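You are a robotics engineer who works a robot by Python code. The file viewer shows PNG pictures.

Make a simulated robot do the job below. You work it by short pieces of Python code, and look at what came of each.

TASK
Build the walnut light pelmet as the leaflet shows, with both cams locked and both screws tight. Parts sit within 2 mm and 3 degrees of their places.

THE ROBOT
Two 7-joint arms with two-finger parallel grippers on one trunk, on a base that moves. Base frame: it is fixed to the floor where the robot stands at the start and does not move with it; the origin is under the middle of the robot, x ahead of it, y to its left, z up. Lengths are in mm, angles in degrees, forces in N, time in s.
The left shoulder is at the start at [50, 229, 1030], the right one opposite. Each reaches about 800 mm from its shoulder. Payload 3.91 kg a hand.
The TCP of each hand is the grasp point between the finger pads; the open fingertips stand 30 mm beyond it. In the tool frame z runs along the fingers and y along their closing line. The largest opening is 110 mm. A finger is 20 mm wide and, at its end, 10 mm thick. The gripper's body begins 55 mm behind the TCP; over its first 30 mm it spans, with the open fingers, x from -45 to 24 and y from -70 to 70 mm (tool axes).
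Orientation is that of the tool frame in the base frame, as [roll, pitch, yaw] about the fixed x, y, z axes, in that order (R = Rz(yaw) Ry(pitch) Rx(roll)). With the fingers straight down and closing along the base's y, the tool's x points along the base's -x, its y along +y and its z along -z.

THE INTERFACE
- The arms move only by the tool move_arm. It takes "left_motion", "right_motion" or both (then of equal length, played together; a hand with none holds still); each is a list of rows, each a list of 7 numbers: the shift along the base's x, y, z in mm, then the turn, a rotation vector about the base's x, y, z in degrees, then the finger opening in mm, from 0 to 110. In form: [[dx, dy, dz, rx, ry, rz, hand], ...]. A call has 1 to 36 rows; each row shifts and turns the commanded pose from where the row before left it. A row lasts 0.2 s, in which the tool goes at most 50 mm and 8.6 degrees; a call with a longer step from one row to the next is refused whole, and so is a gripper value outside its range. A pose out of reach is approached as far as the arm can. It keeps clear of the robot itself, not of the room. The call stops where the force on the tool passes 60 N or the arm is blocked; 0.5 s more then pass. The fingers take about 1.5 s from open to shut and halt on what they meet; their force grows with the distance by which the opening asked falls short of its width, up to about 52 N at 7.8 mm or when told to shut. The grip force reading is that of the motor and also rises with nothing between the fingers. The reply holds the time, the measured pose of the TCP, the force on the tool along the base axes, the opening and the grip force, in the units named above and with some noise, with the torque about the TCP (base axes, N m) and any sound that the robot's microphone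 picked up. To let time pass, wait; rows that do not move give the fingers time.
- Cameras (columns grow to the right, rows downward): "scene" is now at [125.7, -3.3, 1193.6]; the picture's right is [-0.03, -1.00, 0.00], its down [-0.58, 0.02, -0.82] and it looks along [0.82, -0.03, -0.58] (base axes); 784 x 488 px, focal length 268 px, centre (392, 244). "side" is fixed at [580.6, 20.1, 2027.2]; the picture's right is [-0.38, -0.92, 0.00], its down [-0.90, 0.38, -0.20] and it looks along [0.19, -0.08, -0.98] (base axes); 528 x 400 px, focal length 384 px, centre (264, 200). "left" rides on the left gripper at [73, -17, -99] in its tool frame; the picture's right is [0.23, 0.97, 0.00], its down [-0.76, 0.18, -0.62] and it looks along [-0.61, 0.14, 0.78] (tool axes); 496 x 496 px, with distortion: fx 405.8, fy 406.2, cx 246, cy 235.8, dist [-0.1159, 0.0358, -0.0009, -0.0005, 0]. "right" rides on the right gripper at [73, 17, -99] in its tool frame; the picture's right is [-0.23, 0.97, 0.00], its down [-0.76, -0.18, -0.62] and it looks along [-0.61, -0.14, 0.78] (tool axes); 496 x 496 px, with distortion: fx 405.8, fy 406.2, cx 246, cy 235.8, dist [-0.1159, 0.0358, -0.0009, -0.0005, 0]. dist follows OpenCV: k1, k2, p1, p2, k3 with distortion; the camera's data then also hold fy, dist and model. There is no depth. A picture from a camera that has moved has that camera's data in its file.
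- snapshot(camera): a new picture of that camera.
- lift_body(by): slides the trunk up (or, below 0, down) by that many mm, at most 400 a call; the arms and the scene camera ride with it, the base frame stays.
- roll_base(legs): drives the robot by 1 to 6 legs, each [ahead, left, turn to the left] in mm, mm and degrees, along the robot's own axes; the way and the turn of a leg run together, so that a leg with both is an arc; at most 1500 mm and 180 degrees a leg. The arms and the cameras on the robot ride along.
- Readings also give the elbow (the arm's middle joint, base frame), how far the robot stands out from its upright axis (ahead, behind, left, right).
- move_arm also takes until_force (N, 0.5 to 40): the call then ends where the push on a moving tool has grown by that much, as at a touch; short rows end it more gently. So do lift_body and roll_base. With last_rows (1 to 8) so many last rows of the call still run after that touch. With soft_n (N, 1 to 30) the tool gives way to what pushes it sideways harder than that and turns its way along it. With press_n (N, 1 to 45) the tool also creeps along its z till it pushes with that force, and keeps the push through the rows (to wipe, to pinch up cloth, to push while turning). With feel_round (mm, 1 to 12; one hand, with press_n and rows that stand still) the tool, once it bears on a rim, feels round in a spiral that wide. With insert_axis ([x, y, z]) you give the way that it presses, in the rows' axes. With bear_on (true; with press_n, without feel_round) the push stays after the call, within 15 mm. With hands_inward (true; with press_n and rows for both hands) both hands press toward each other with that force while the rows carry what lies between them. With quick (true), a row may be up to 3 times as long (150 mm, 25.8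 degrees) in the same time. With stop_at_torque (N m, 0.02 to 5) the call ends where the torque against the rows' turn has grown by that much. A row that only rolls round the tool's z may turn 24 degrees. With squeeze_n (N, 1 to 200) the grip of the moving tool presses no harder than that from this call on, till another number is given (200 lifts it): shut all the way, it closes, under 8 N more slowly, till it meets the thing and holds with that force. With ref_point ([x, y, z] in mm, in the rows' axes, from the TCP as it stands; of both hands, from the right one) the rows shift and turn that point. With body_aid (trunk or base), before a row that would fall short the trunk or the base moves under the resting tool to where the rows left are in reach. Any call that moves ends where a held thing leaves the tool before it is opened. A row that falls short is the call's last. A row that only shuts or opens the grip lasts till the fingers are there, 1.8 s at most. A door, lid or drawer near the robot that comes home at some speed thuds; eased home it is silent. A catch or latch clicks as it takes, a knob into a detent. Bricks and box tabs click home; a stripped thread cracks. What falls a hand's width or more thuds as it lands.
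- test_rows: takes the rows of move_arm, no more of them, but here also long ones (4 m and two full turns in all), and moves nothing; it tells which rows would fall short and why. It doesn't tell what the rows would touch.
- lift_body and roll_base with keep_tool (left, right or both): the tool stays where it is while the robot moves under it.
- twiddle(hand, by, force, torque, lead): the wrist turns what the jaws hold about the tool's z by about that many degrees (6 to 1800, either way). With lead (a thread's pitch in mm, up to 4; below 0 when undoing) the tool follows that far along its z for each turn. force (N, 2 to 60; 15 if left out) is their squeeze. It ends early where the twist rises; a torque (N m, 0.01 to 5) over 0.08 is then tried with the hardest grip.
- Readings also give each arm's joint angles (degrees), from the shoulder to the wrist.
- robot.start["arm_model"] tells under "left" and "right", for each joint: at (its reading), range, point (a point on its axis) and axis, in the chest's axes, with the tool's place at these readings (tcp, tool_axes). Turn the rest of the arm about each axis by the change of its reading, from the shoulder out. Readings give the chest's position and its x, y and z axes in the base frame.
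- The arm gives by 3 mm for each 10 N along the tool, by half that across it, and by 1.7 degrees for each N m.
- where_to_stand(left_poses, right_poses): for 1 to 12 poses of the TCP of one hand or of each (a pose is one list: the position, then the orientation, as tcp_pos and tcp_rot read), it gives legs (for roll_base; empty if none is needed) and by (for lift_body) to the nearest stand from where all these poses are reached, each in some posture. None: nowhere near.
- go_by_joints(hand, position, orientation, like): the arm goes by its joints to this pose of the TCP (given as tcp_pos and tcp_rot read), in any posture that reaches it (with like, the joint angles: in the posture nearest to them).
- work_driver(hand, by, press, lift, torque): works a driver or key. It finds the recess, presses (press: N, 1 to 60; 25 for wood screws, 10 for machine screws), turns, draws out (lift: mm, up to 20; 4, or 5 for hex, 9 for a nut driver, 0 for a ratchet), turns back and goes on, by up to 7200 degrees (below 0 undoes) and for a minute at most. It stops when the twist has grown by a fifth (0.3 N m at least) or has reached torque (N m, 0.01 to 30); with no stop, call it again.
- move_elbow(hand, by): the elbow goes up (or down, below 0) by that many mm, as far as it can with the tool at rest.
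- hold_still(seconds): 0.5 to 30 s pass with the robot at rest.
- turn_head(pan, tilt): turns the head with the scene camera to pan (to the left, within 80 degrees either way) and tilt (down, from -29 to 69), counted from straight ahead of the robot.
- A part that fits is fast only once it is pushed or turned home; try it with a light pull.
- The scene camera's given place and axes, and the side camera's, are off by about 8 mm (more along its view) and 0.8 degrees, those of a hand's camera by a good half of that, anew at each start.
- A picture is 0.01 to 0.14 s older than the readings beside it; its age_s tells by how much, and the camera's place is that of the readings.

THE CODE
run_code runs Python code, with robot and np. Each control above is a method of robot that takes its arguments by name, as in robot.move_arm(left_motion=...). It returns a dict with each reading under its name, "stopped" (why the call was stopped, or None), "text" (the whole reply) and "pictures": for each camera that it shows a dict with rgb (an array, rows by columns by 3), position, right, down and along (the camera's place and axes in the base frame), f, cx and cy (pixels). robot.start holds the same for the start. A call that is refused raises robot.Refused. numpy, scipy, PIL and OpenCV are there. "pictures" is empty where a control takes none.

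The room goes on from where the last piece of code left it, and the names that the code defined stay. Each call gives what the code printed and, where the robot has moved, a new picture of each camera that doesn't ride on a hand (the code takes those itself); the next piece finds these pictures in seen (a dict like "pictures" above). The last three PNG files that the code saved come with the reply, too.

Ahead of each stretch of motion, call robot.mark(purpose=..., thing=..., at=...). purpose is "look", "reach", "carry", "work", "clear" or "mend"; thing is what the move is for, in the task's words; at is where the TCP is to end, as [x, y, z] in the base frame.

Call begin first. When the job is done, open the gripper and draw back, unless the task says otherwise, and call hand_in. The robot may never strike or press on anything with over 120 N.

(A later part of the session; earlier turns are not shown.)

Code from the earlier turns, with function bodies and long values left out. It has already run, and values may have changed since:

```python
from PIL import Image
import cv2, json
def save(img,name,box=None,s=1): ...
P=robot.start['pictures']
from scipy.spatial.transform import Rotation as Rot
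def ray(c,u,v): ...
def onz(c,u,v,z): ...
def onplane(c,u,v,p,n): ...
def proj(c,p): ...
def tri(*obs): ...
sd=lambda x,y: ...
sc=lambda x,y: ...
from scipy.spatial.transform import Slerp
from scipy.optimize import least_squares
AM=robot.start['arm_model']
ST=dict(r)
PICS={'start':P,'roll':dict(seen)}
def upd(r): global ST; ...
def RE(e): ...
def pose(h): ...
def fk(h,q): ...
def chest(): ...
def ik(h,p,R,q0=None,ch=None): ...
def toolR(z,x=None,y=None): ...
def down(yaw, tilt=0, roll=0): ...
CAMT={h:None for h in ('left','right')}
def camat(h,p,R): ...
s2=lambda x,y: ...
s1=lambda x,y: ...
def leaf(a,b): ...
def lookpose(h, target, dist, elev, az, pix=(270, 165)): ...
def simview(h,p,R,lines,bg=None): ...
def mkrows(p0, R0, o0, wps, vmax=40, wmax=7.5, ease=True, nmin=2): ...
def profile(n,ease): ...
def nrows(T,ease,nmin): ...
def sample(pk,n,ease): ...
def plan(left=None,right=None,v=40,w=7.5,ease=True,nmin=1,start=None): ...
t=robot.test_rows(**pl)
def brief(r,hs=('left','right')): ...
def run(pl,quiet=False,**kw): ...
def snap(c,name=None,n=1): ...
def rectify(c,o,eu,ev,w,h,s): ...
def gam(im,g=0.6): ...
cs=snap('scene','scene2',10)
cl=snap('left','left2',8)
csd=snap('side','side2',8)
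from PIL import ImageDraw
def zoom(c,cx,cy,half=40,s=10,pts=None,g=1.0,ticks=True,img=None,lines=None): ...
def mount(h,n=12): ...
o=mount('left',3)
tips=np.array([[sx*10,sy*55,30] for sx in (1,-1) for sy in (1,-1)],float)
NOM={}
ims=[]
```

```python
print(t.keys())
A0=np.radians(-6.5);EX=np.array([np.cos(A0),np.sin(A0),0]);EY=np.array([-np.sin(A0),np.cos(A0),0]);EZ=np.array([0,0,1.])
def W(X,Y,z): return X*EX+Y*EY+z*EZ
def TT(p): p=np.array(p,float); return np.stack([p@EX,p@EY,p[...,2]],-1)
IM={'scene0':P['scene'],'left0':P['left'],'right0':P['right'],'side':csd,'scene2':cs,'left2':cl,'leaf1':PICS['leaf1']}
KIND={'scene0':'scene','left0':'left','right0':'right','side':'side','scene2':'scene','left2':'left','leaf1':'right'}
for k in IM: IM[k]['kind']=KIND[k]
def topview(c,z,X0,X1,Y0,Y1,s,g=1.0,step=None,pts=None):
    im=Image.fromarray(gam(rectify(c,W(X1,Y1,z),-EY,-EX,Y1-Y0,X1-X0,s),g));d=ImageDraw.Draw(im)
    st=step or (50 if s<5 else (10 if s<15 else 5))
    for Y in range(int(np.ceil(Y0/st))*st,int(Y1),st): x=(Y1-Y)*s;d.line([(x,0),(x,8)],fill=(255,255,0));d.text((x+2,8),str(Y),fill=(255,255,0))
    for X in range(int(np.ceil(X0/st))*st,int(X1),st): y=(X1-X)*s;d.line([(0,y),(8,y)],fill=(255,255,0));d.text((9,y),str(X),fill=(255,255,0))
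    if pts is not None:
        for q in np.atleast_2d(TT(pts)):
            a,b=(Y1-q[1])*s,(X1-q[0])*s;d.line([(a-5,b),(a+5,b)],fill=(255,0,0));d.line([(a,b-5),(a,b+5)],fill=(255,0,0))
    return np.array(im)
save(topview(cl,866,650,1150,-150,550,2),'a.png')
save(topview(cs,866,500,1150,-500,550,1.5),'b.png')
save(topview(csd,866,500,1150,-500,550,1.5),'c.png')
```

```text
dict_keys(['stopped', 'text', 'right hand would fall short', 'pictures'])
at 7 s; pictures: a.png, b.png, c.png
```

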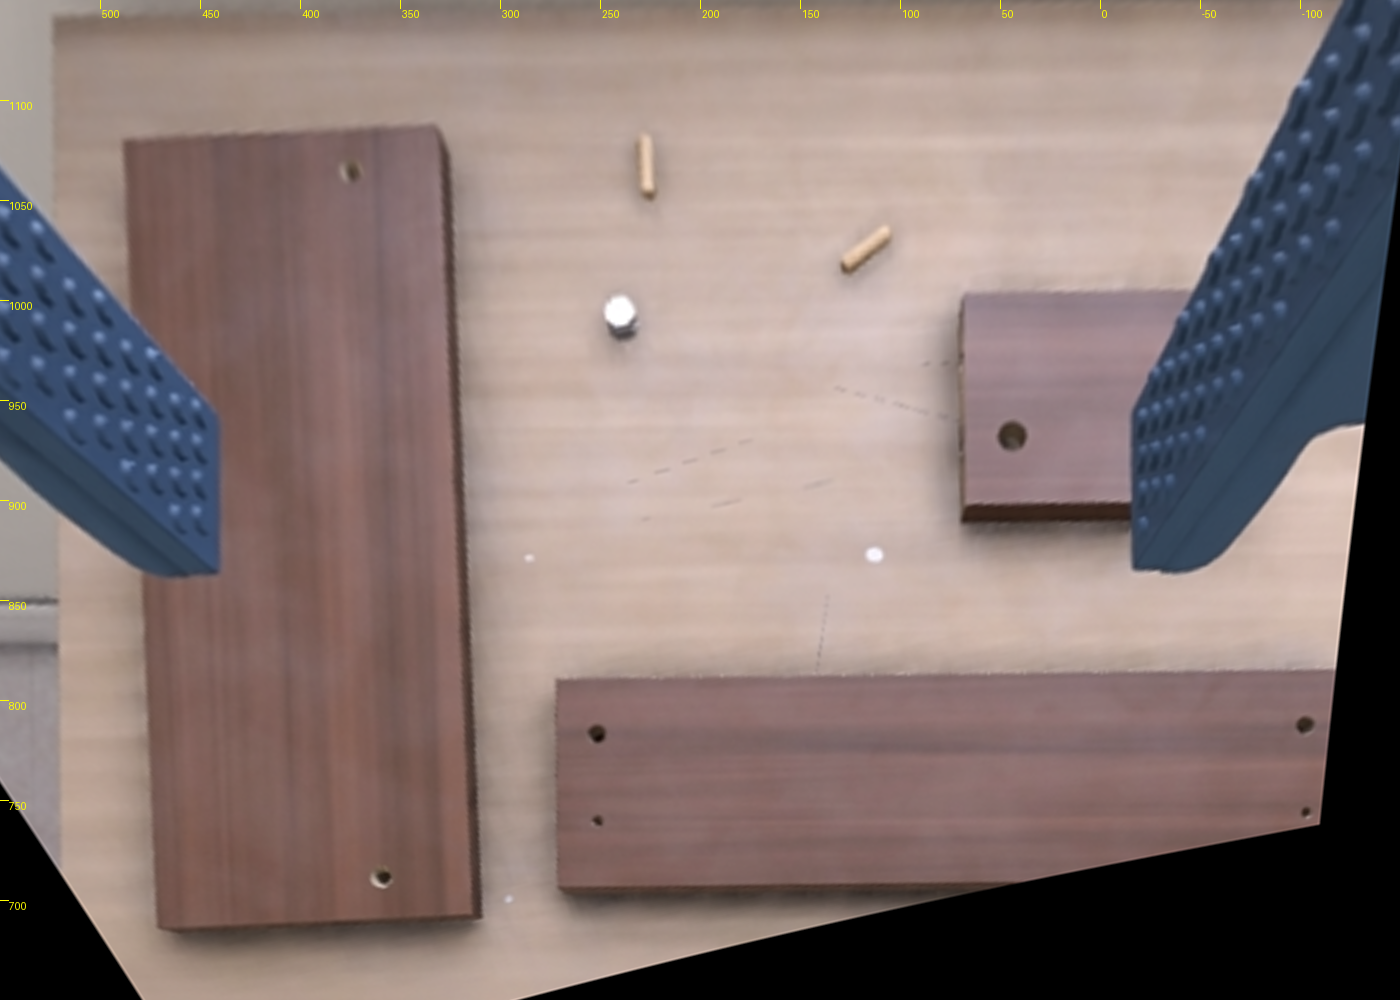

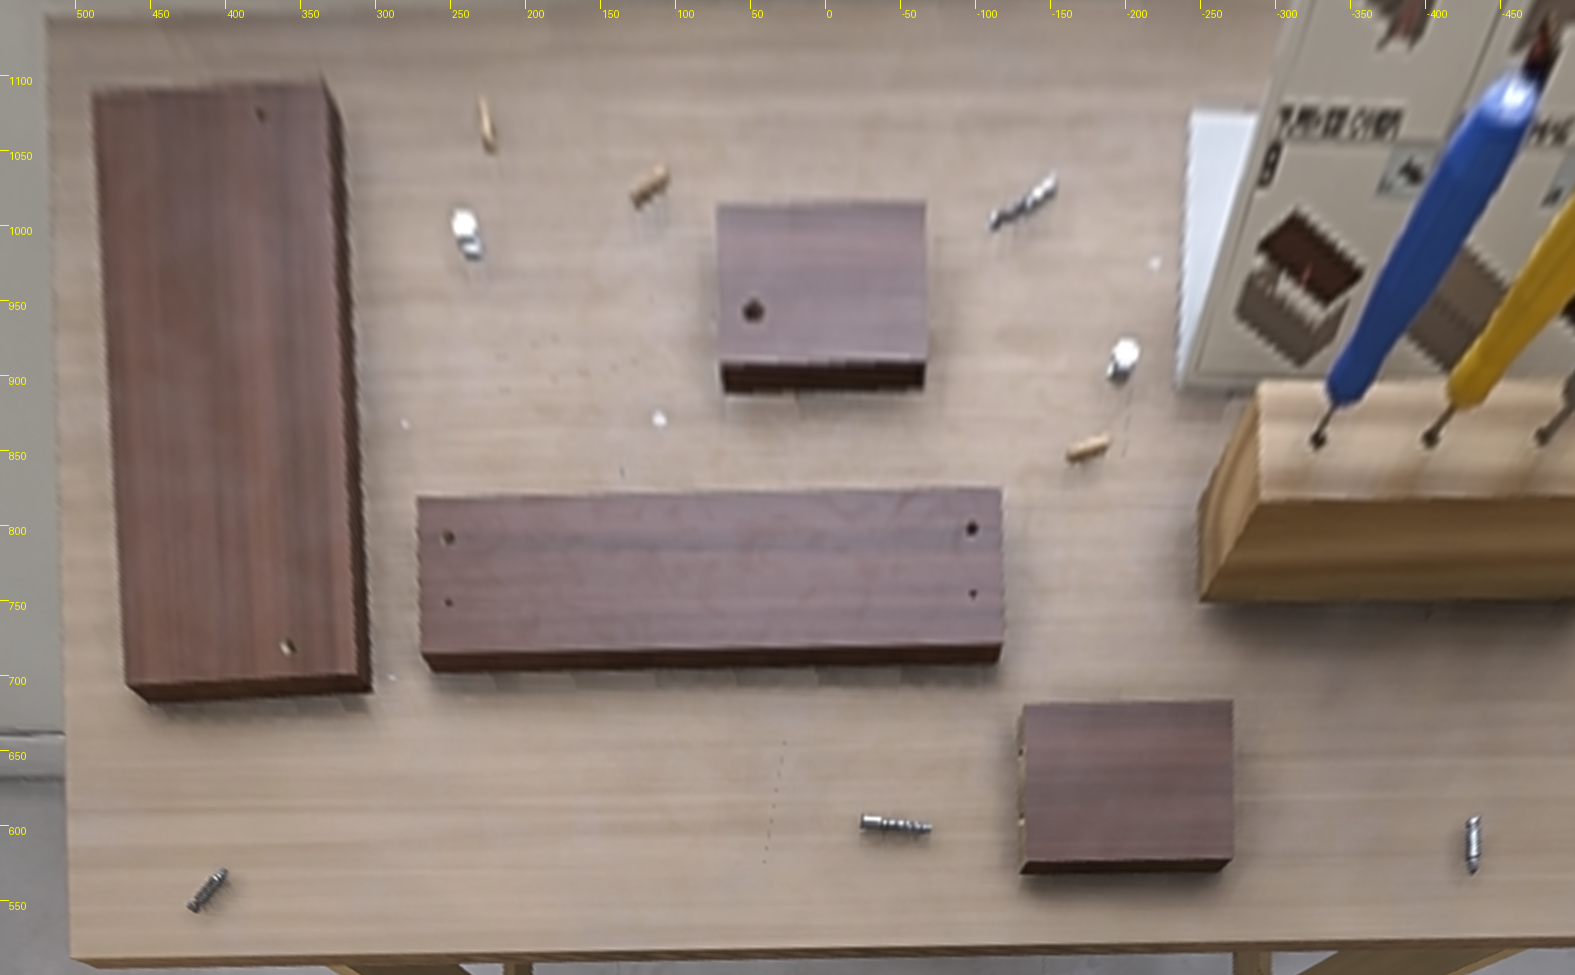

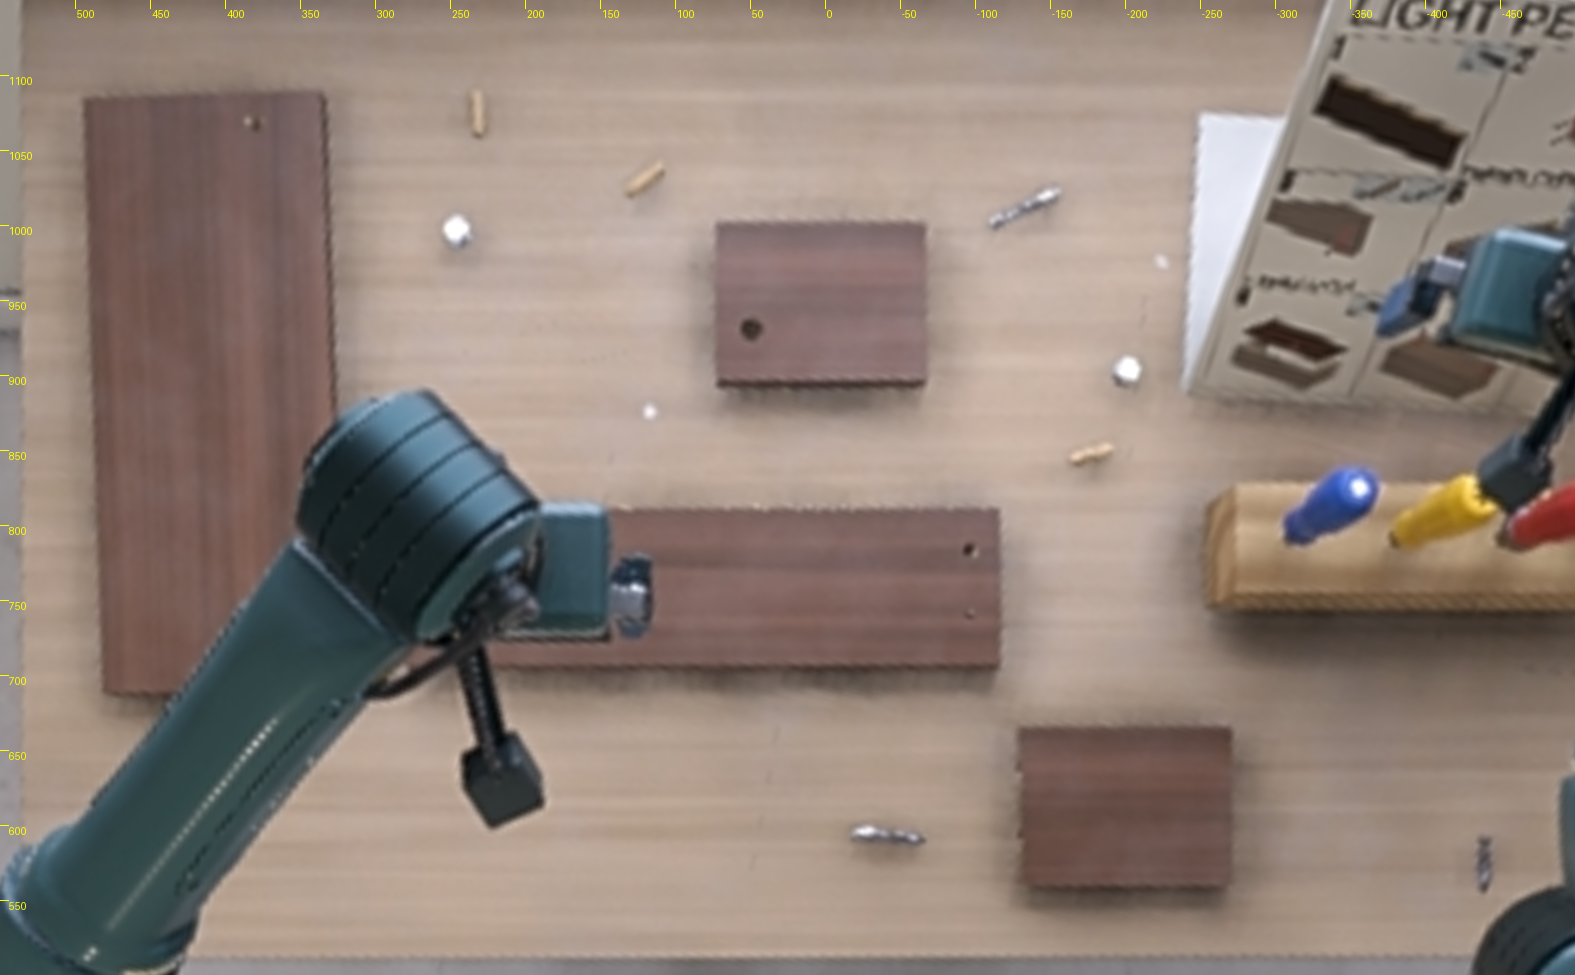

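```python
CAL={k:np.zeros(6) for k in ('left','right','scene','side')}
def axes(c):
    M=np.c_[c['right'],c['down'],c['along']];u,_,vt=np.linalg.svd(M);return u@vt
def cal(c,x=None,extra=None):
    x=CAL[c['kind']] if x is None else x
    if extra is not None: x=x+extra
    M=axes(c);M2=M@Rot.from_rotvec(np.radians(x[:3])).as_matrix()
    d=dict(c);d.update(position=np.array(c['position'])+M@x[3:],right=M2[:,0],down=M2[:,1],along=M2[:,2]);return d
for h in NOM: NOM[h]['kind']=h
def hand_of(c):
    n=NOM[c['kind']];R=axes(c)@axes(n).T;return np.array(c['position'])-R@n['position'],Rot.from_matrix(R)
OBS=[]
def tvobs(pic,s,d,X1=1150,Y1=550,z=866,sig=0.5):
    for k,(a,b) in d.items():
        u,v=proj(IM[pic],W(X1-b/s,Y1-a/s,z));OBS.append((pic,k,u,v,sig))
tvobs('left2',2,dict(tBL=(123,141),tBR=(436,124),tFL=(157,928),tFR=(473,916),th2=(350,171),th1=(381,877),fBL=(556,680),fFL=(558,887),dowL=(597,733),boltL=(598,821),dowR=(1305,724),boltR=(1306,813),aBL=(964,293),aFL=(965,506),aH=(1012,436),sp1=(874,554),sp2=(529,558),sp3=(509,899),spTBL=(53,17)))
tvobs('scene2',1.5,dict(tBL=(92,92),tBR=(322,77),tFL=(125,683),tFR=(357,674),th1=(288,647),fBL=(417,497),fFL=(420,654),fBR=(1002,487),fFR=(1004,645),dowL=(448,538),boltL=(449,602),dowR=(972,528),boltR=(973,594),aBL=(717,205),aFL=(719,363),aBR=(926,201),aFR=(927,360),aH=(753,311),bBL=(1024,704),bBR=(1233,700),bFL=(1027,862),bFR=(1235,858),sp1=(659,419),sp2=(405,424),sp3=(392,677),sp4=(1155,263),spTBL=(46,17)))
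tvobs('side',1.5,dict(tBL=(83,98),tBR=(324,91),tFL=(103,694),th2=(252,122),fBR=(1000,508),fFR=(1000,666),dowR=(969,550),boltR=(970,613),aBL=(717,223),aBR=(926,223),aFL=(717,381),aFR=(927,381),aH=(751,329),bBL=(1019,728),bBR=(1232,727),bFL=(1020,886),bFR=(1232,885),sp1=(650,411),sp4=(1161,262)))
for k,(a,b) in dict(fFL=(452,496),fBL=(407,609),dowL=(385,575),boltL=(403,527),tFR=(527,499),tFL=(762,553),th1=(586,539),sp3=(499,487)).items(): OBS.append(('left0',k,a/2-.25,b/2-.25,.5))
for k,(a,b) in dict(bFL=(472,543),bFR=(221,561),bBR=(273,679)).items(): OBS.append(('right0',k,a/2-.25,b/2-.25,.5))
OBS.append(('leaf1','sp4',495-(159/2-.25),495-(899/2-.25),.5))
for k,(a,b) in dict(tFL=(223,236),tFR=(397,238),tBL=(374,90),tBR=(493,90),fFL=(443,232),fBL=(474,183),aFL=(678,153),aFR=(805,155),aBL=(683,119),aBR=(801,120),bFL=(922,348),bFR=(1119,353),bBR=(1070,275)).items(): OBS.append(('scene0',k,*sc(a,b)[1:],.6))
FOBS=[('left',110,(1,1),394.5,182.2),('left',110,(-1,1),373.3,225),('left',110,(1,-1),79,116.5),('left',110,(-1,-1),79.8,167.5),
      ('right',110,(1,1),410.5,114.2),('right',110,(-1,1),409.3,168.5),('right',110,(1,-1),83.3,178.5),('right',110,(-1,-1),105.7,222)]
PT={};GEO={'ztab':850.,'th':16.,'gap':1.,'ztip':30.,'hw':10.}
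def zgroup(n):
    if n.startswith('sp'): return 0
    if n.startswith('free'): return None
    return 1
def ba(verbose=True,extra_res=None):
    names=sorted({o[1] for o in OBS});pics=sorted({o[0] for o in OBS})
    for n in names:
        if n not in PT:
            oo=[(cal(IM[o[0]]),o[2],o[3]) for o in OBS if o[1]==n]
            PT[n]=onz(*oo[0],GEO['ztab']+GEO['th']*zgroup(n)) if zgroup(n) is not None else tri(*oo)[0]
    gk=list(GEO);ck=list(CAL)
    x0=np.r_[np.concatenate([CAL[k] for k in ck]),[GEO[k] for k in gk],np.concatenate([PT[n] for n in names]),np.zeros(6*len(pics))]
    byp={p:[o for o in OBS if o[0]==p] for p in pics}
    def un(x):
        c={k:x[6*i:6*i+6] for i,k in enumerate(ck)};g=dict(zip(gk,x[24:24+len(gk)]));j=24+len(gk)
        return c,g,dict(zip(names,x[j:j+3*len(names)].reshape(-1,3))),dict(zip(pics,x[j+3*len(names):].reshape(-1,6)))
    def f(x,show=False):
        c,g,pt,ex=un(x);res=[]
        for p in pics:
            oo=byp[p];cc=cal(IM[p],c[IM[p]['kind']],ex[p]);d=np.atleast_2d(proj(cc,[pt[o[1]] for o in oo]))-np.array([o[2:4] for o in oo])
            res.append((d/np.array([o[4] for o in oo])[:,None]).ravel());res.append(ex[p]/np.array([.04,.04,.04,.3,.3,.3]))
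            if show: print(p,'rms %.2f'%np.sqrt((d**2).mean()),'worst',oo[np.argmax((d**2).sum(1))][1],d[np.argmax((d**2).sum(1))],'extra',np.round(ex[p],2).tolist())
        for h in ('left','right'):
            oo=[o for o in FOBS if o[0]==h];d=proj(cal(NOM[h],c[h]),[[o[2][0]*g['hw'],o[2][1]*(o[1]/2+g['gap']),g['ztip']] for o in oo])-np.array([o[3:5] for o in oo]);res.append(d.ravel()/.5)
            if show: print(h,'fingers',d.ravel())
        for k in ck: res.append(c[k]/(np.array([.5,.5,.5,3,3,5]) if k in('left','right') else np.array([.8,.8,.8,6,6,12])))
        res.append([(pt[n][2]-g['ztab']-g['th']*zgroup(n))/.1 for n in names if zgroup(n) is not None])
        res.append([(g['th']-16)/2,(g['gap'])/2,(g['ztip']-30)/.7,(g['hw']-10)/.5])
        if extra_res: res.append(extra_res(c,g,pt))
        return np.concatenate(res)
    s=least_squares(f,x0,loss='soft_l1',f_scale=2,x_scale='jac',max_nfev=25)
    c,g,pt,ex=un(s.x);CAL.update(c);GEO.update(g);PT.update(pt)
    if verbose:
        f(s.x,True);sg=np.sqrt(np.diag(np.linalg.pinv(s.jac.T@s.jac)))
        for i,k in enumerate(ck): print(k,np.round(c[k],2).tolist(),'+-',np.round(sg[6*i:6*i+6],2).tolist())
        print({k:round(v,2) for k,v in g.items()},np.round(sg[24:24+len(gk)],2).tolist())
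ba()
for n in PT: print(n,TT(PT[n]))
D=lambda a,b:round(float(np.linalg.norm(PT[a]-PT[b])),1)
print('front',D('fFL','fFR'),D('fBL','fBR'),D('fFL','fBL'),D('fFR','fBR'),'holes',D('dowL','dowR'),D('boltL','boltR'),D('dowL','boltL'),D('dowR','boltR'))
print('A',D('aFL','aFR'),D('aBL','aBR'),D('aFL','aBL'),D('aFR','aBR'),'B',D('bFL','bFR'),D('bBL','bBR'),D('bFL','bBL'),D('bFR','bBR'))
print('top',D('tFL','tFR'),D('tBL','tBR'),D('tFL','tBL'),D('tFR','tBR'),D('th1','th2'))
```

```text
leaf1 rms 0.04 worst sp4 [-0.  -0.1] extra [0.0, -0.0, -0.0, -0.01, -0.02, -0.01]
left0 rms 0.23 worst tFR [-0.  -0.6] extra [0.01, -0.03, 0.01, -0.17, -0.09, 0.0]
left2 rms 0.16 worst fBL [0.4 0.1] extra [-0.02, 0.03, 0.01, 0.17, 0.07, 0.03]
right0 rms 0.16 worst bFR [-0.3  0.1] extra [-0.01, 0.0, -0.0, 0.01, 0.04, -0.03]
scene0 rms 0.52 worst tFR [-2.  -0.1] extra [-0.0, -0.02, 0.0, -0.05, -0.0, -0.12]
scene2 rms 0.20 worst bFR [-0.6  0. ] extra [0.0, 0.02, -0.0, 0.05, 0.01, 0.11]
side rms 0.20 worst tBR [-0.7 -0.1] extra [0.0, 0.0, -0.0, -0.0, 0.0, -0.0]
left fingers [ 0.4  0.1 -0.3 -0.7  0.1 -0.1 -0.2  0.6]
right fingers [-0.   0.3 -0.  -0.3 -0.2 -0.1  0.3  0. ]
left [-0.02, 0.17, 0.21, 1.87, 0.47, 0.66] +- [0.17, 0.18, 0.08, 0.56, 0.71, 2.59]
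right [-0.3, 0.03, -1.0, 1.08, -0.32, 5.73] +- [0.22, 0.26, 0.1, 0.77, 0.72, 2.51]
scene [-0.56, 0.06, 0.35, -0.0, 0.71, -16.94] +- [0.12, 0.15, 0.09, 1.85, 1.98, 2.51]
side [0.2, 0.09, -0.46, -0.55, 1.05, -2.72] +- [0.26, 0.24, 0.14, 4.95, 5.16, 3.2]
{'ztab': np.float64(843.29), 'th': np.float64(17.01), 'gap': np.float64(2.34), 'ztip': np.float64(29.92), 'hw': np.float64(10.08)} [2.91, 1.02, 1.03, 0.69, 0.19]
aBL [1006.9   71.9  860.3]
aBR [1008.   -69.6  860.3]
aFL [899.9  71.3 860.3]
aFR [901.8 -69.9 860.3]
aH [935.   47.7 860.3]
bBL [ 669.  -134.6  860.3]
bBR [ 670.6 -277.5  860.3]
bFL [ 562.2 -136.4  860.3]
bFR [ 563.9 -277.3  860.3]
boltL [741.  256.8 860.3]
boltR [ 744.5 -100.4  860.3]
dowL [785.5 257.2 860.3]
dowR [789.  -99.8 860.3]
fBL [812.4 278.6 860.3]
fBR [ 816.2 -120.3  860.3]
fFL [707.4 277.3 860.3]
fFR [ 709.7 -121.3  860.3]
sp1 [884.  116.  843.3]
sp2 [882.4 296.  843.3]
sp3 [704.4 306.6 843.3]
sp4 [ 989.  -232.3  843.3]
spTBL [1166.6  545.4  843.3]
tBL [1086.3  497.5  860.3]
tBR [1093.6  338.2  860.3]
tFL [687.3 480.1 860.3]
tFR [693.5 320.2 860.3]
th1 [712.7 367.2 860.3]
th2 [1070.7  382.7  860.3]
front 398.7 399.0 105.0 106.5 holes 357.0 357.2 44.4 44.5
A 141.2 141.6 107.0 106.2 B 140.9 142.8 106.9 106.7
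top 160.1 159.6 399.4 400.5 358.3
at 7 s; pictures: none, as the robot has not moved
```

```python
ZT=GEO['ztab']
for k,(pic,s,a,b) in {'edge1':('scene2',1.5,100,958),'edge2':('scene2',1.5,1500,938),'edge3':('side',1.5,300,958),'edge4':('side',1.5,1400,957)}.items():
    u,v=proj(IM[pic],W(1150-b/s,550-a/s,866));print(k,TT(onz(cal(IM[pic]),u,v,ZT)))
def Rt(yaw,tilt=0,roll=0): return down(yaw-6.5,tilt,roll)   # yaw in the table frame
def pl6(p,R): return [float(x) for x in np.r_[p,R.as_euler('xyz',degrees=True)]]
for X in (900,950,1000,1050,1100):
    w=robot.where_to_stand(left_poses=[pl6(W(X,232,870),Rt(180))]);print(X,w['text'].replace('\n',' | '))
for X in (1050,1100,1150,1200):
    w=robot.where_to_stand(left_poses=[pl6(W(X,232,870),Rt(180,-45))]);print(X,'tilt',w['text'].replace('\n',' | '))
```

```text
edge1 [507.6 517.5 843.3]
edge2 [ 515.5 -474.6  843.3]
edge3 [509.6 351.1 843.3]
edge4 [ 515.8 -398.5  843.3]
900 legs: [[150.0, 0.0, 0.0], [0.0, 0.0, -15.0]] | by: 0.0
950 legs: [[150.0, 0.0, 0.0], [0.0, 0.0, -15.0]] | by: -100.0
1000 legs: [[75.0, 75.0, 0.0], [0.0, 0.0, -60.0]] | by: -100.0
1050 legs: [[150.0, 225.0, 0.0], [0.0, 0.0, -90.0]] | by: -200.0
1100 legs: [[150.0, 225.0, 0.0], [0.0, 0.0, -90.0]] | by: -200.0
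1050 tilt legs: [[150.0, 0.0, 0.0], [0.0, 0.0, -15.0]] | by: -100.0
1100 tilt legs: [[75.0, 75.0, 0.0], [0.0, 0.0, -60.0]] | by: -100.0
1150 tilt legs: [[150.0, 75.0, 0.0], [0.0, 0.0, -90.0]] | by: -200.0
1200 tilt legs: [[150.0, 225.0, 0.0], [0.0, 0.0, -90.0]] | by: -200.0
at 7 s; pictures: scene, side
```

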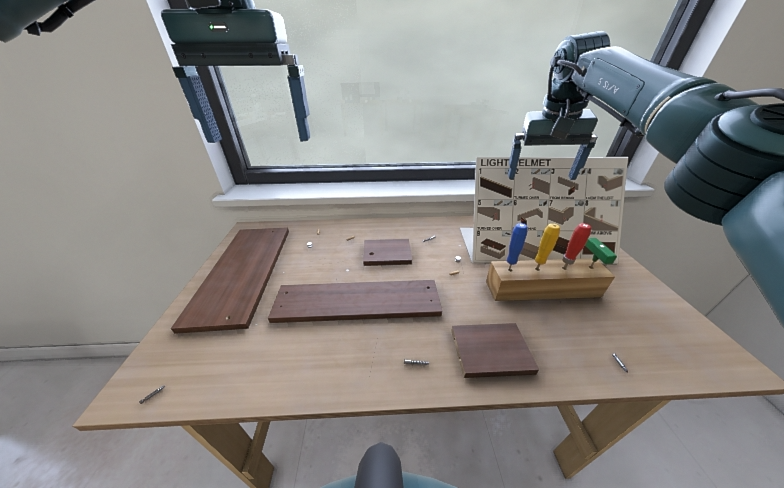

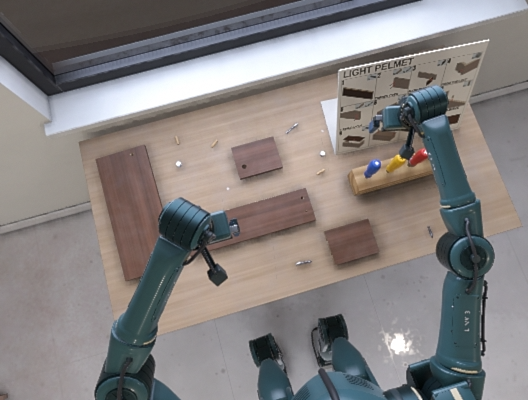

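```python
def at(pic,X,Y,z): return proj(cal(IM[pic]),W(X,Y,z))
a=[zoom(cl,*at('left2',1000,243,850),14,18,g=1.3),zoom(cs,*at('scene2',1000,243,850),14,18,g=1.3),zoom(cs,*at('scene2',912,-203,850),14,18,g=1.3)]
b=[zoom(P['left'],*at('left0',560,420,847),28,9),zoom(P['right'],*at('right0',595,-45,847),28,9),zoom(cs,*at('scene2',578,-440,847),14,18)]
save(np.vstack([np.hstack(a),np.hstack(b)]),'a.png')
save(zoom(cs,560,250,(65,35),12),'b.png')
save(zoom(P['side'],405,165,(50,28),15),'c.png')
```

```text
zoom origin 228 209 scale 18
zoom origin 296 231 scale 18
zoom origin 442 245 scale 18
zoom origin 363 148 scale 9
zoom origin 292 250 scale 9
zoom origin 600 349 scale 18
zoom origin 495 215 scale 12
zoom origin 355 137 scale 15
at 7 s; pictures: a.png, b.png, c.png
```

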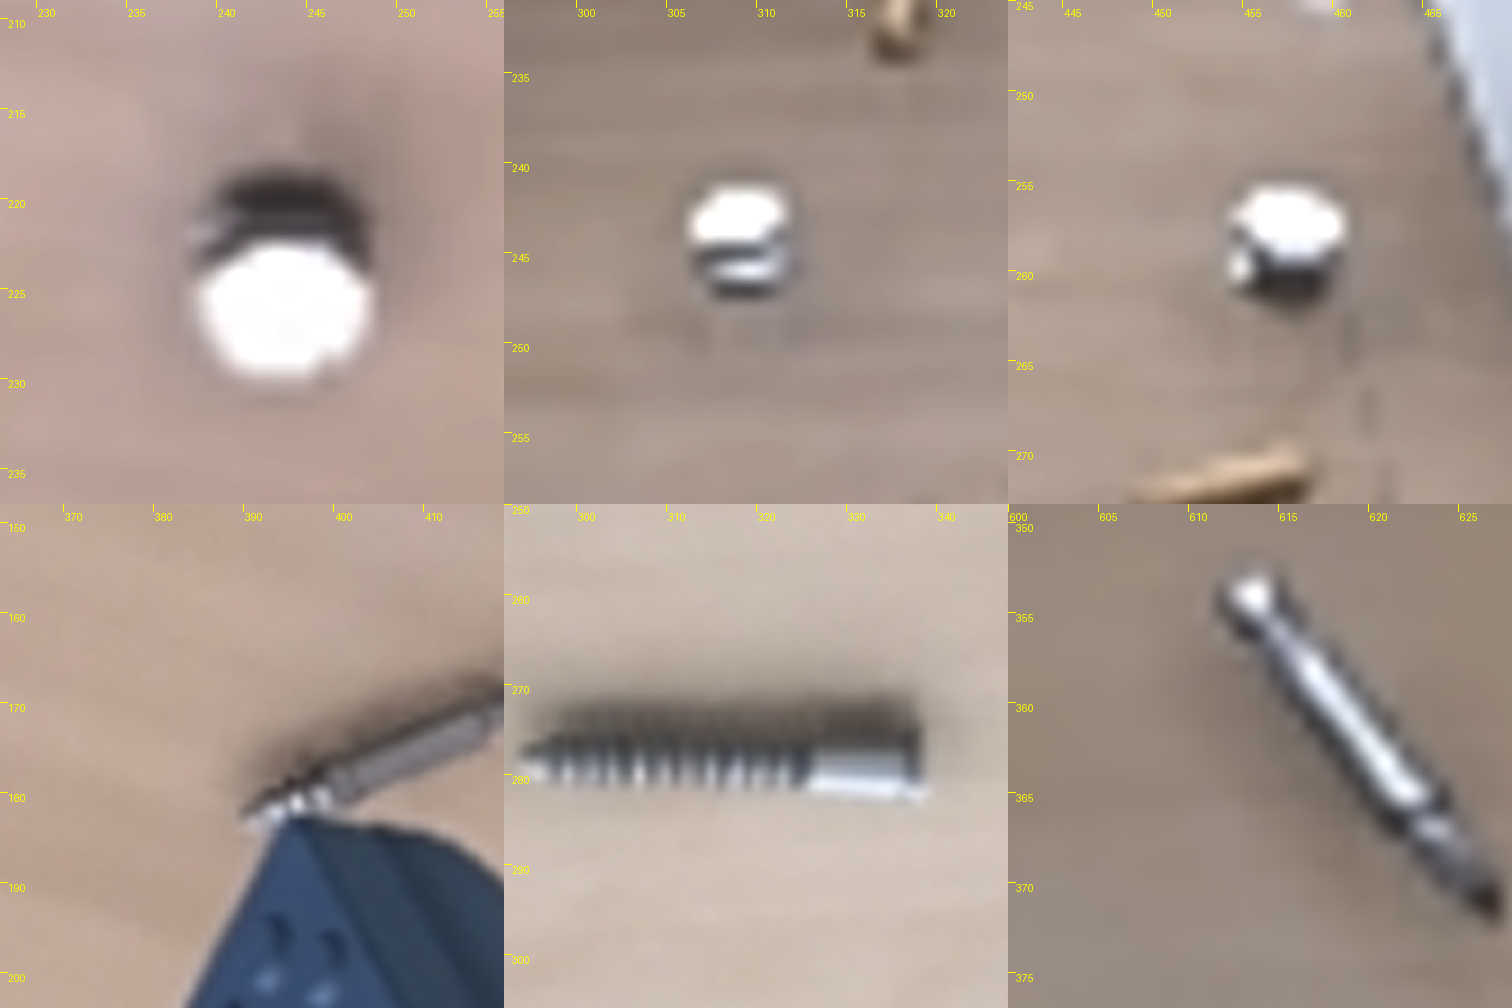

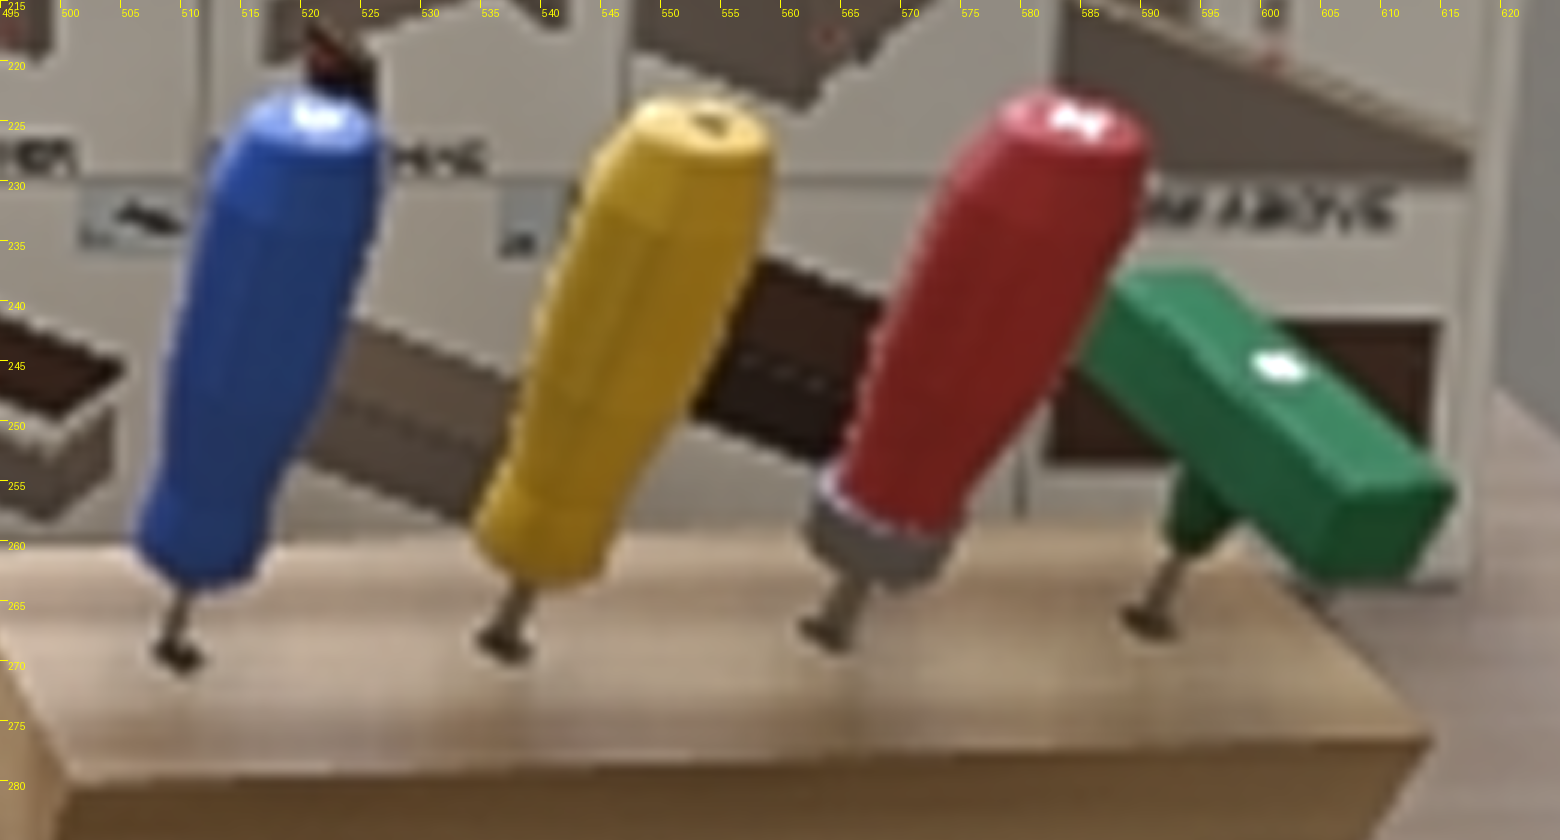

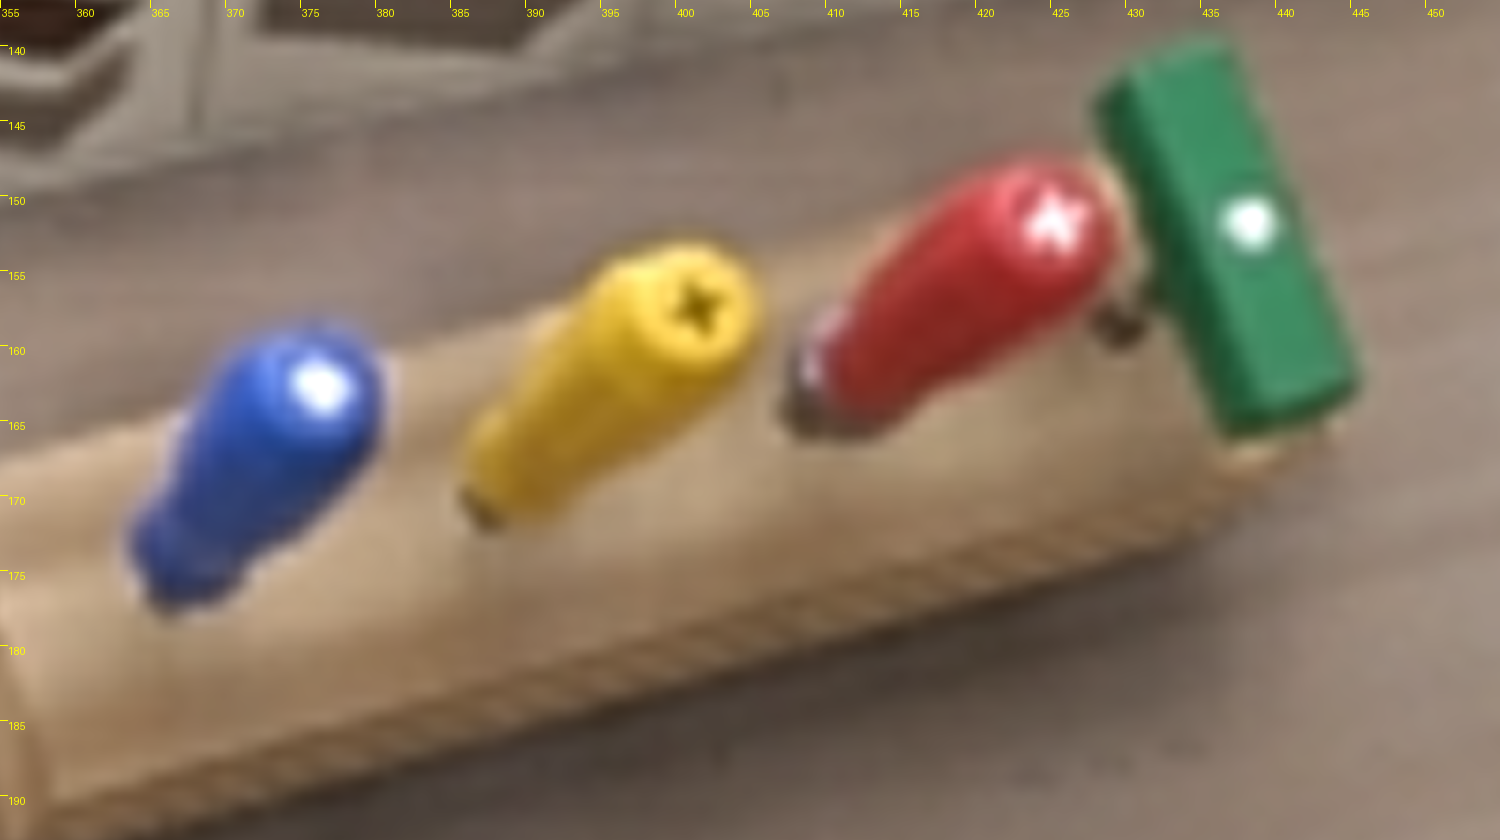

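```python
def chest_at(X,Y,hd=0,z=1179): return W(X,Y,z),Rot.from_euler('z',hd-6.5,degrees=True).as_matrix()
def tcp_for(g,R,d): return np.array(g)-d*R.apply([0,0,1])
def chain(h,seq,ch,q=None,show=True):
    q=np.array(ST[h+'_joint angles'] if q is None else q,float);cp,cR=ch
    p0,R0,_=fk(h,q);p0=cR@p0+cp;R0=Rot.from_matrix(cR@R0);lo,hi=np.array(AM[h]['range']).T
    for name,p,R in seq:
        n=max(2,int(max(np.linalg.norm(p-p0)/60,np.degrees((R*R0.inv()).magnitude())/15)));sl=Slerp([0,1],Rot.concatenate([R0,R]));worst=0
        for s in np.linspace(0,1,n+1)[1:]:
            q,e=ik(h,p0+(p-p0)*s,sl(s),q,ch);worst=max(worst,e)
        p0,R0=p,R
        if show: print(f'{h[0]} {name:12s} err {e:5.1f} worst {worst:5.1f} q',np.round(q).astype(int),'elbow',np.round(TT(cR@fk(h,q)[2][3]+cp)).astype(int))
    return q
def S_(name,X,Y,z,R,d=0): return (name,tcp_for(W(X,Y,z),R,d),R)
ch=chest_at(310,0)
chain('right',[S_('via',800,-150,1100,Rt(-50,20)),S_('dow3',857,-180,847,Rt(-74,30),27),S_('dowel in',789,-100,880,Rt(-110,-60),27),S_('via',760,-250,1100,Rt(-120,0)),S_('driver',785,-353,1010,Rt(-180)),S_('driver up',785,-353,1100,Rt(-180)),S_('on bolt',744,-100,1060,Rt(-180)),
  S_('cam2',912,-203,850,Rt(-90,20),27),S_('via',700,-250,1000,Rt(-135,-30)),S_('cam in',557,-193,883,Rt(-135,-70),27),S_('drive',557,-193,883,Rt(-135,-90),160)],ch)
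chain('left',[S_('via',700,300,1100,Rt(150)),S_('bolt1',555,425,847,Rt(-42,30),27),S_('via',650,200,1000,Rt(200,0)),S_('bolt in',744,-100,880,Rt(110,-60),27),S_('hold',762,50,870,Rt(90)),S_('B',616,-215,852,Rt(90),22),S_('B set',762,-100,940,Rt(90,-90),22),S_('B P1',575,-200,940,Rt(45,-90),22)],ch);
```

```text
r via          err   0.0 worst   0.0 q [ 112   30 -101   98  -89   97  -65] elbow [ 619 -367 1281]
r dow3         err   0.0 worst   0.0 q [  88   15 -115   74 -106   86  -43] elbow [ 663 -294 1161]
r dowel in     err   0.0 worst   0.0 q [ 54  56 -79 102 -64  26 -59] elbow [ 515 -476 1071]
r via          err   0.0 worst   0.0 q [101  53 -84 102 -80 103  -9] elbow [ 560 -463 1220]
r driver       err   0.0 worst   0.0 q [ 93  63 -90  95 -88  92  32] elbow [ 520 -495 1187]
r driver up    err   0.0 worst   0.0 q [102  60 -86  91 -84 104  32] elbow [ 527 -488 1215]
r on bolt      err   0.0 worst   0.0 q [ 98  32 -87 103 -81  95  71] elbow [ 630 -377 1220]
r cam2         err   0.0 worst   0.0 q [  83   12 -105   47 -100   85  -52] elbow [ 664 -277 1138]
r via          err   0.0 worst   0.0 q [ 88  82 -91 132 -95  58   6] elbow [ 424 -533 1176]
r cam in       err   0.0 worst   7.7 q [  72   95 -147  139 -104  -31  -42] elbow [ 340 -539 1168]
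r drive        err   0.0 worst   0.0 q [  48   91 -147  114 -136  -80  -22] elbow [ 352 -539 1164]
l via          err   0.0 worst   0.0 q [ 126   66 -111  114  -72   95   17] elbow [ 481  504 1258]
l bolt1        err   0.0 worst   0.0 q [ 108  130 -128  123  -89   57  128] elbow [ 184  475 1109]
l via          err   0.0 worst   0.0 q [ 115   55 -115  131  -82   78   92] elbow [ 539  472 1251]
l bolt in      err   0.0 worst   0.0 q [  76   27 -110  105 -164   16   60] elbow [ 636  351 1104]
l hold         err   0.0 worst   0.0 q [ 103   11 -130   91  -75   53  -19] elbow [ 662  274 1234]
l B            err   3.2 worst   3.2 q [  66  -23  -90   70 -114   91    3] elbow [ 613   89 1065]
l B set        err   0.0 worst   0.0 q [ 32  17 -47  83 -61  49 -83] elbow [530 303 930]
l B P1         err   0.0 worst   0.0 q [ 40  -1 -64  72 -56  75 -88] elbow [564 204 946]
at 7 s; pictures: none, as the robot has not moved
```

```python
def HP(h):
    c=robot.snapshot(camera=h)['pictures'][h];c['kind']=h;return hand_of(c)
def pose(h): return HP(h)
_snap=snap
def snap(c,name=None,n=1):
    p=_snap(c,None,n);p['kind']=c;p.pop('all',None)
    if name: IM[name]=p
    return p
def baseTT():
    x,y,hd=ST['robot x, y, heading'];return TT([x,y,0])[:2],hd+6.5
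print(baseTT())
for pic in ('scene2','side'):
    u,v=proj(IM[pic],W(1150-(448 if pic=='scene2' else 454)/1.5,550-(1088 if pic=='scene2' else 1091)/1.5,866));print(TT(onz(cal(IM[pic]),u,v,ZT+4)))
dXY=np.array([300,-30])-baseTT()[0]
R=Rt(-74,30);g=W(856,-184,ZT+4);hov=tcp_for(g,R,27+85)-W(dXY[0],dXY[1],0)
pl=plan(right=[(W(790,-150,1130),Rt(-45,20),70),(hov,R,30)]);print(len(pl['right_motion']),TT(hov),robot.test_rows(**pl)['text'])
robot.mark(purpose="reach",thing="dowel",at=tcp_for(g,R,27).tolist())
run(pl)
r=upd(robot.roll_base(legs=[[float(dXY[0]),float(dXY[1]),-0.1]]));brief(r);print(baseTT(),r['stands out'])
c=snap('right','r_dow3a',4);snap('left','left3',4);snap('scene','scene3',6)
save(c['rgb'],'a.png',None,2)
```

```text
(array([189.9,  13.6]), 0.09999999999999964)
[ 855.8 -183.3  847.3]
[ 856.4 -184.2  847.3]
12 [730.4 -86.6 944.3] every row is in reach
t=10.6 stopped=None
 right: p=[715.7, -168.8, 941.7] r=[180.0, 30.3, 99.2] F=[0.4, 0.8, -0.1] T=[-0.02, 0.02, -0.01] open=30.0 grip=0.1 q=[94.6, 6.7, -112.0, 70.9, -98.9, 93.8, -41.7]
 >> right joints allow a turn about the tool's z of: [220.0, -130.0]
t=12.1 stopped=None
 left: p=[805.8, 35.3, 1280.8] r=[-180.0, 0.0, 173.4] F=[0.4, -0.7, -0.4] T=[0.02, 0.0, 0.0] open=109.8 grip=0.0 q=[122.4, 24.2, -88.9, 64.1, -68.1, 115.2, -134.8]
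 right: p=[818.2, -225.2, 941.6] r=[180.0, 30.3, 99.1] F=[0.0, 0.1, 0.0] T=[0.0, -0.02, 0.0] open=30.0 grip=0.0 q=[94.6, 6.6, -112.0, 70.8, -98.9, 93.8, -41.7]
(array([298.5, -31.1]), 0.20000000000000018) [592.0, 295.0, 400.0, 317.0]
at 12 s; pictures: scene, side, a.png
```

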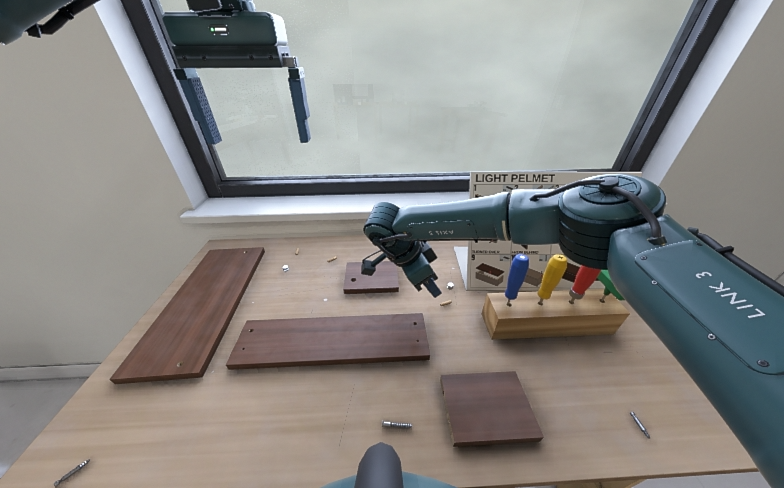

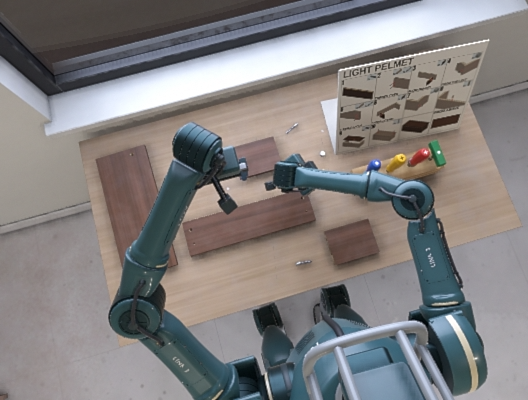

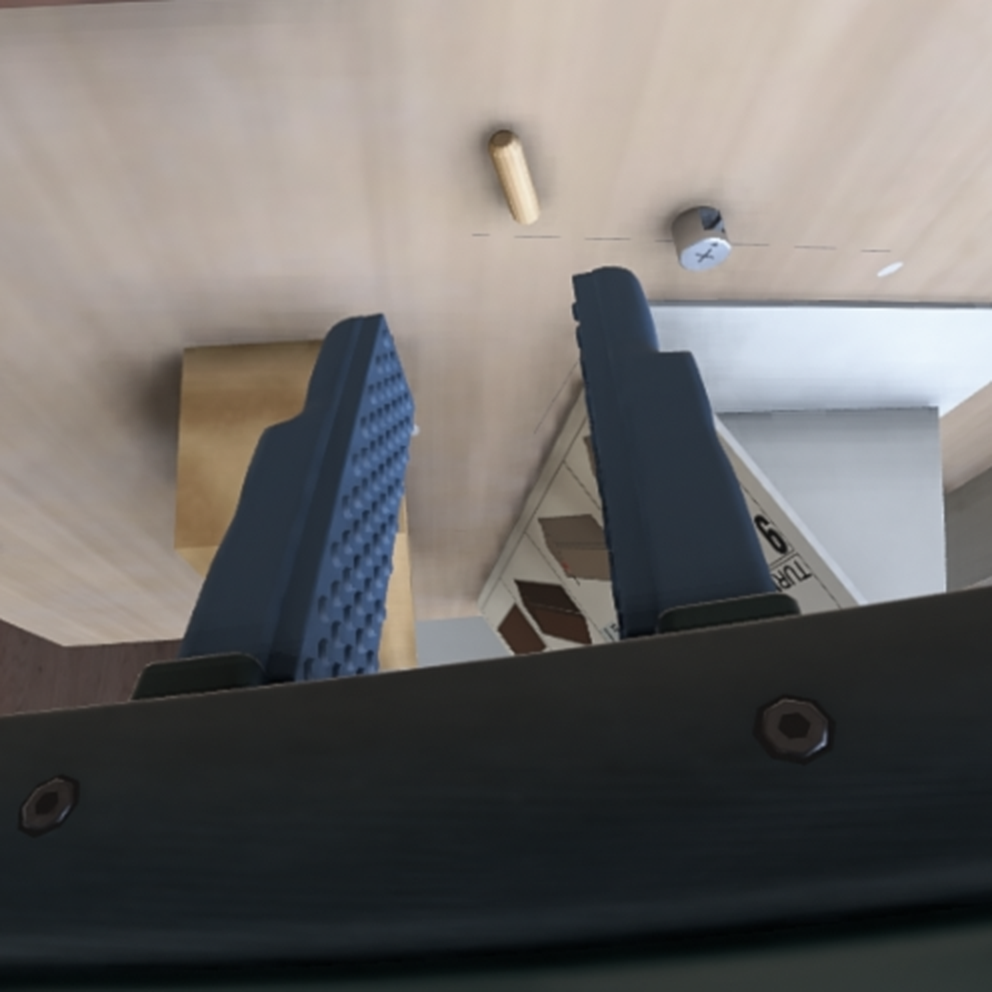

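```python
c=IM['r_dow3a']
save(np.hstack([zoom(c,257,88,30,12),zoom(c,351,119,(25,30),12)]),'a.png')
save(np.hstack([zoom(c,198,182,(25,35),12,g=.7),zoom(c,295,160,(25,35),12,g=.7),zoom(c,445,134,(12,35),12)]),'b.png')
save(IM['left3']['rgb'],'c.png',(0,0,496,360),3)
```

```text
zoom origin 227 58 scale 12
zoom origin 326 89 scale 12
zoom origin 173 147 scale 12
zoom origin 270 125 scale 12
zoom origin 433 99 scale 12
at 12 s; pictures: a.png, b.png, c.png
```

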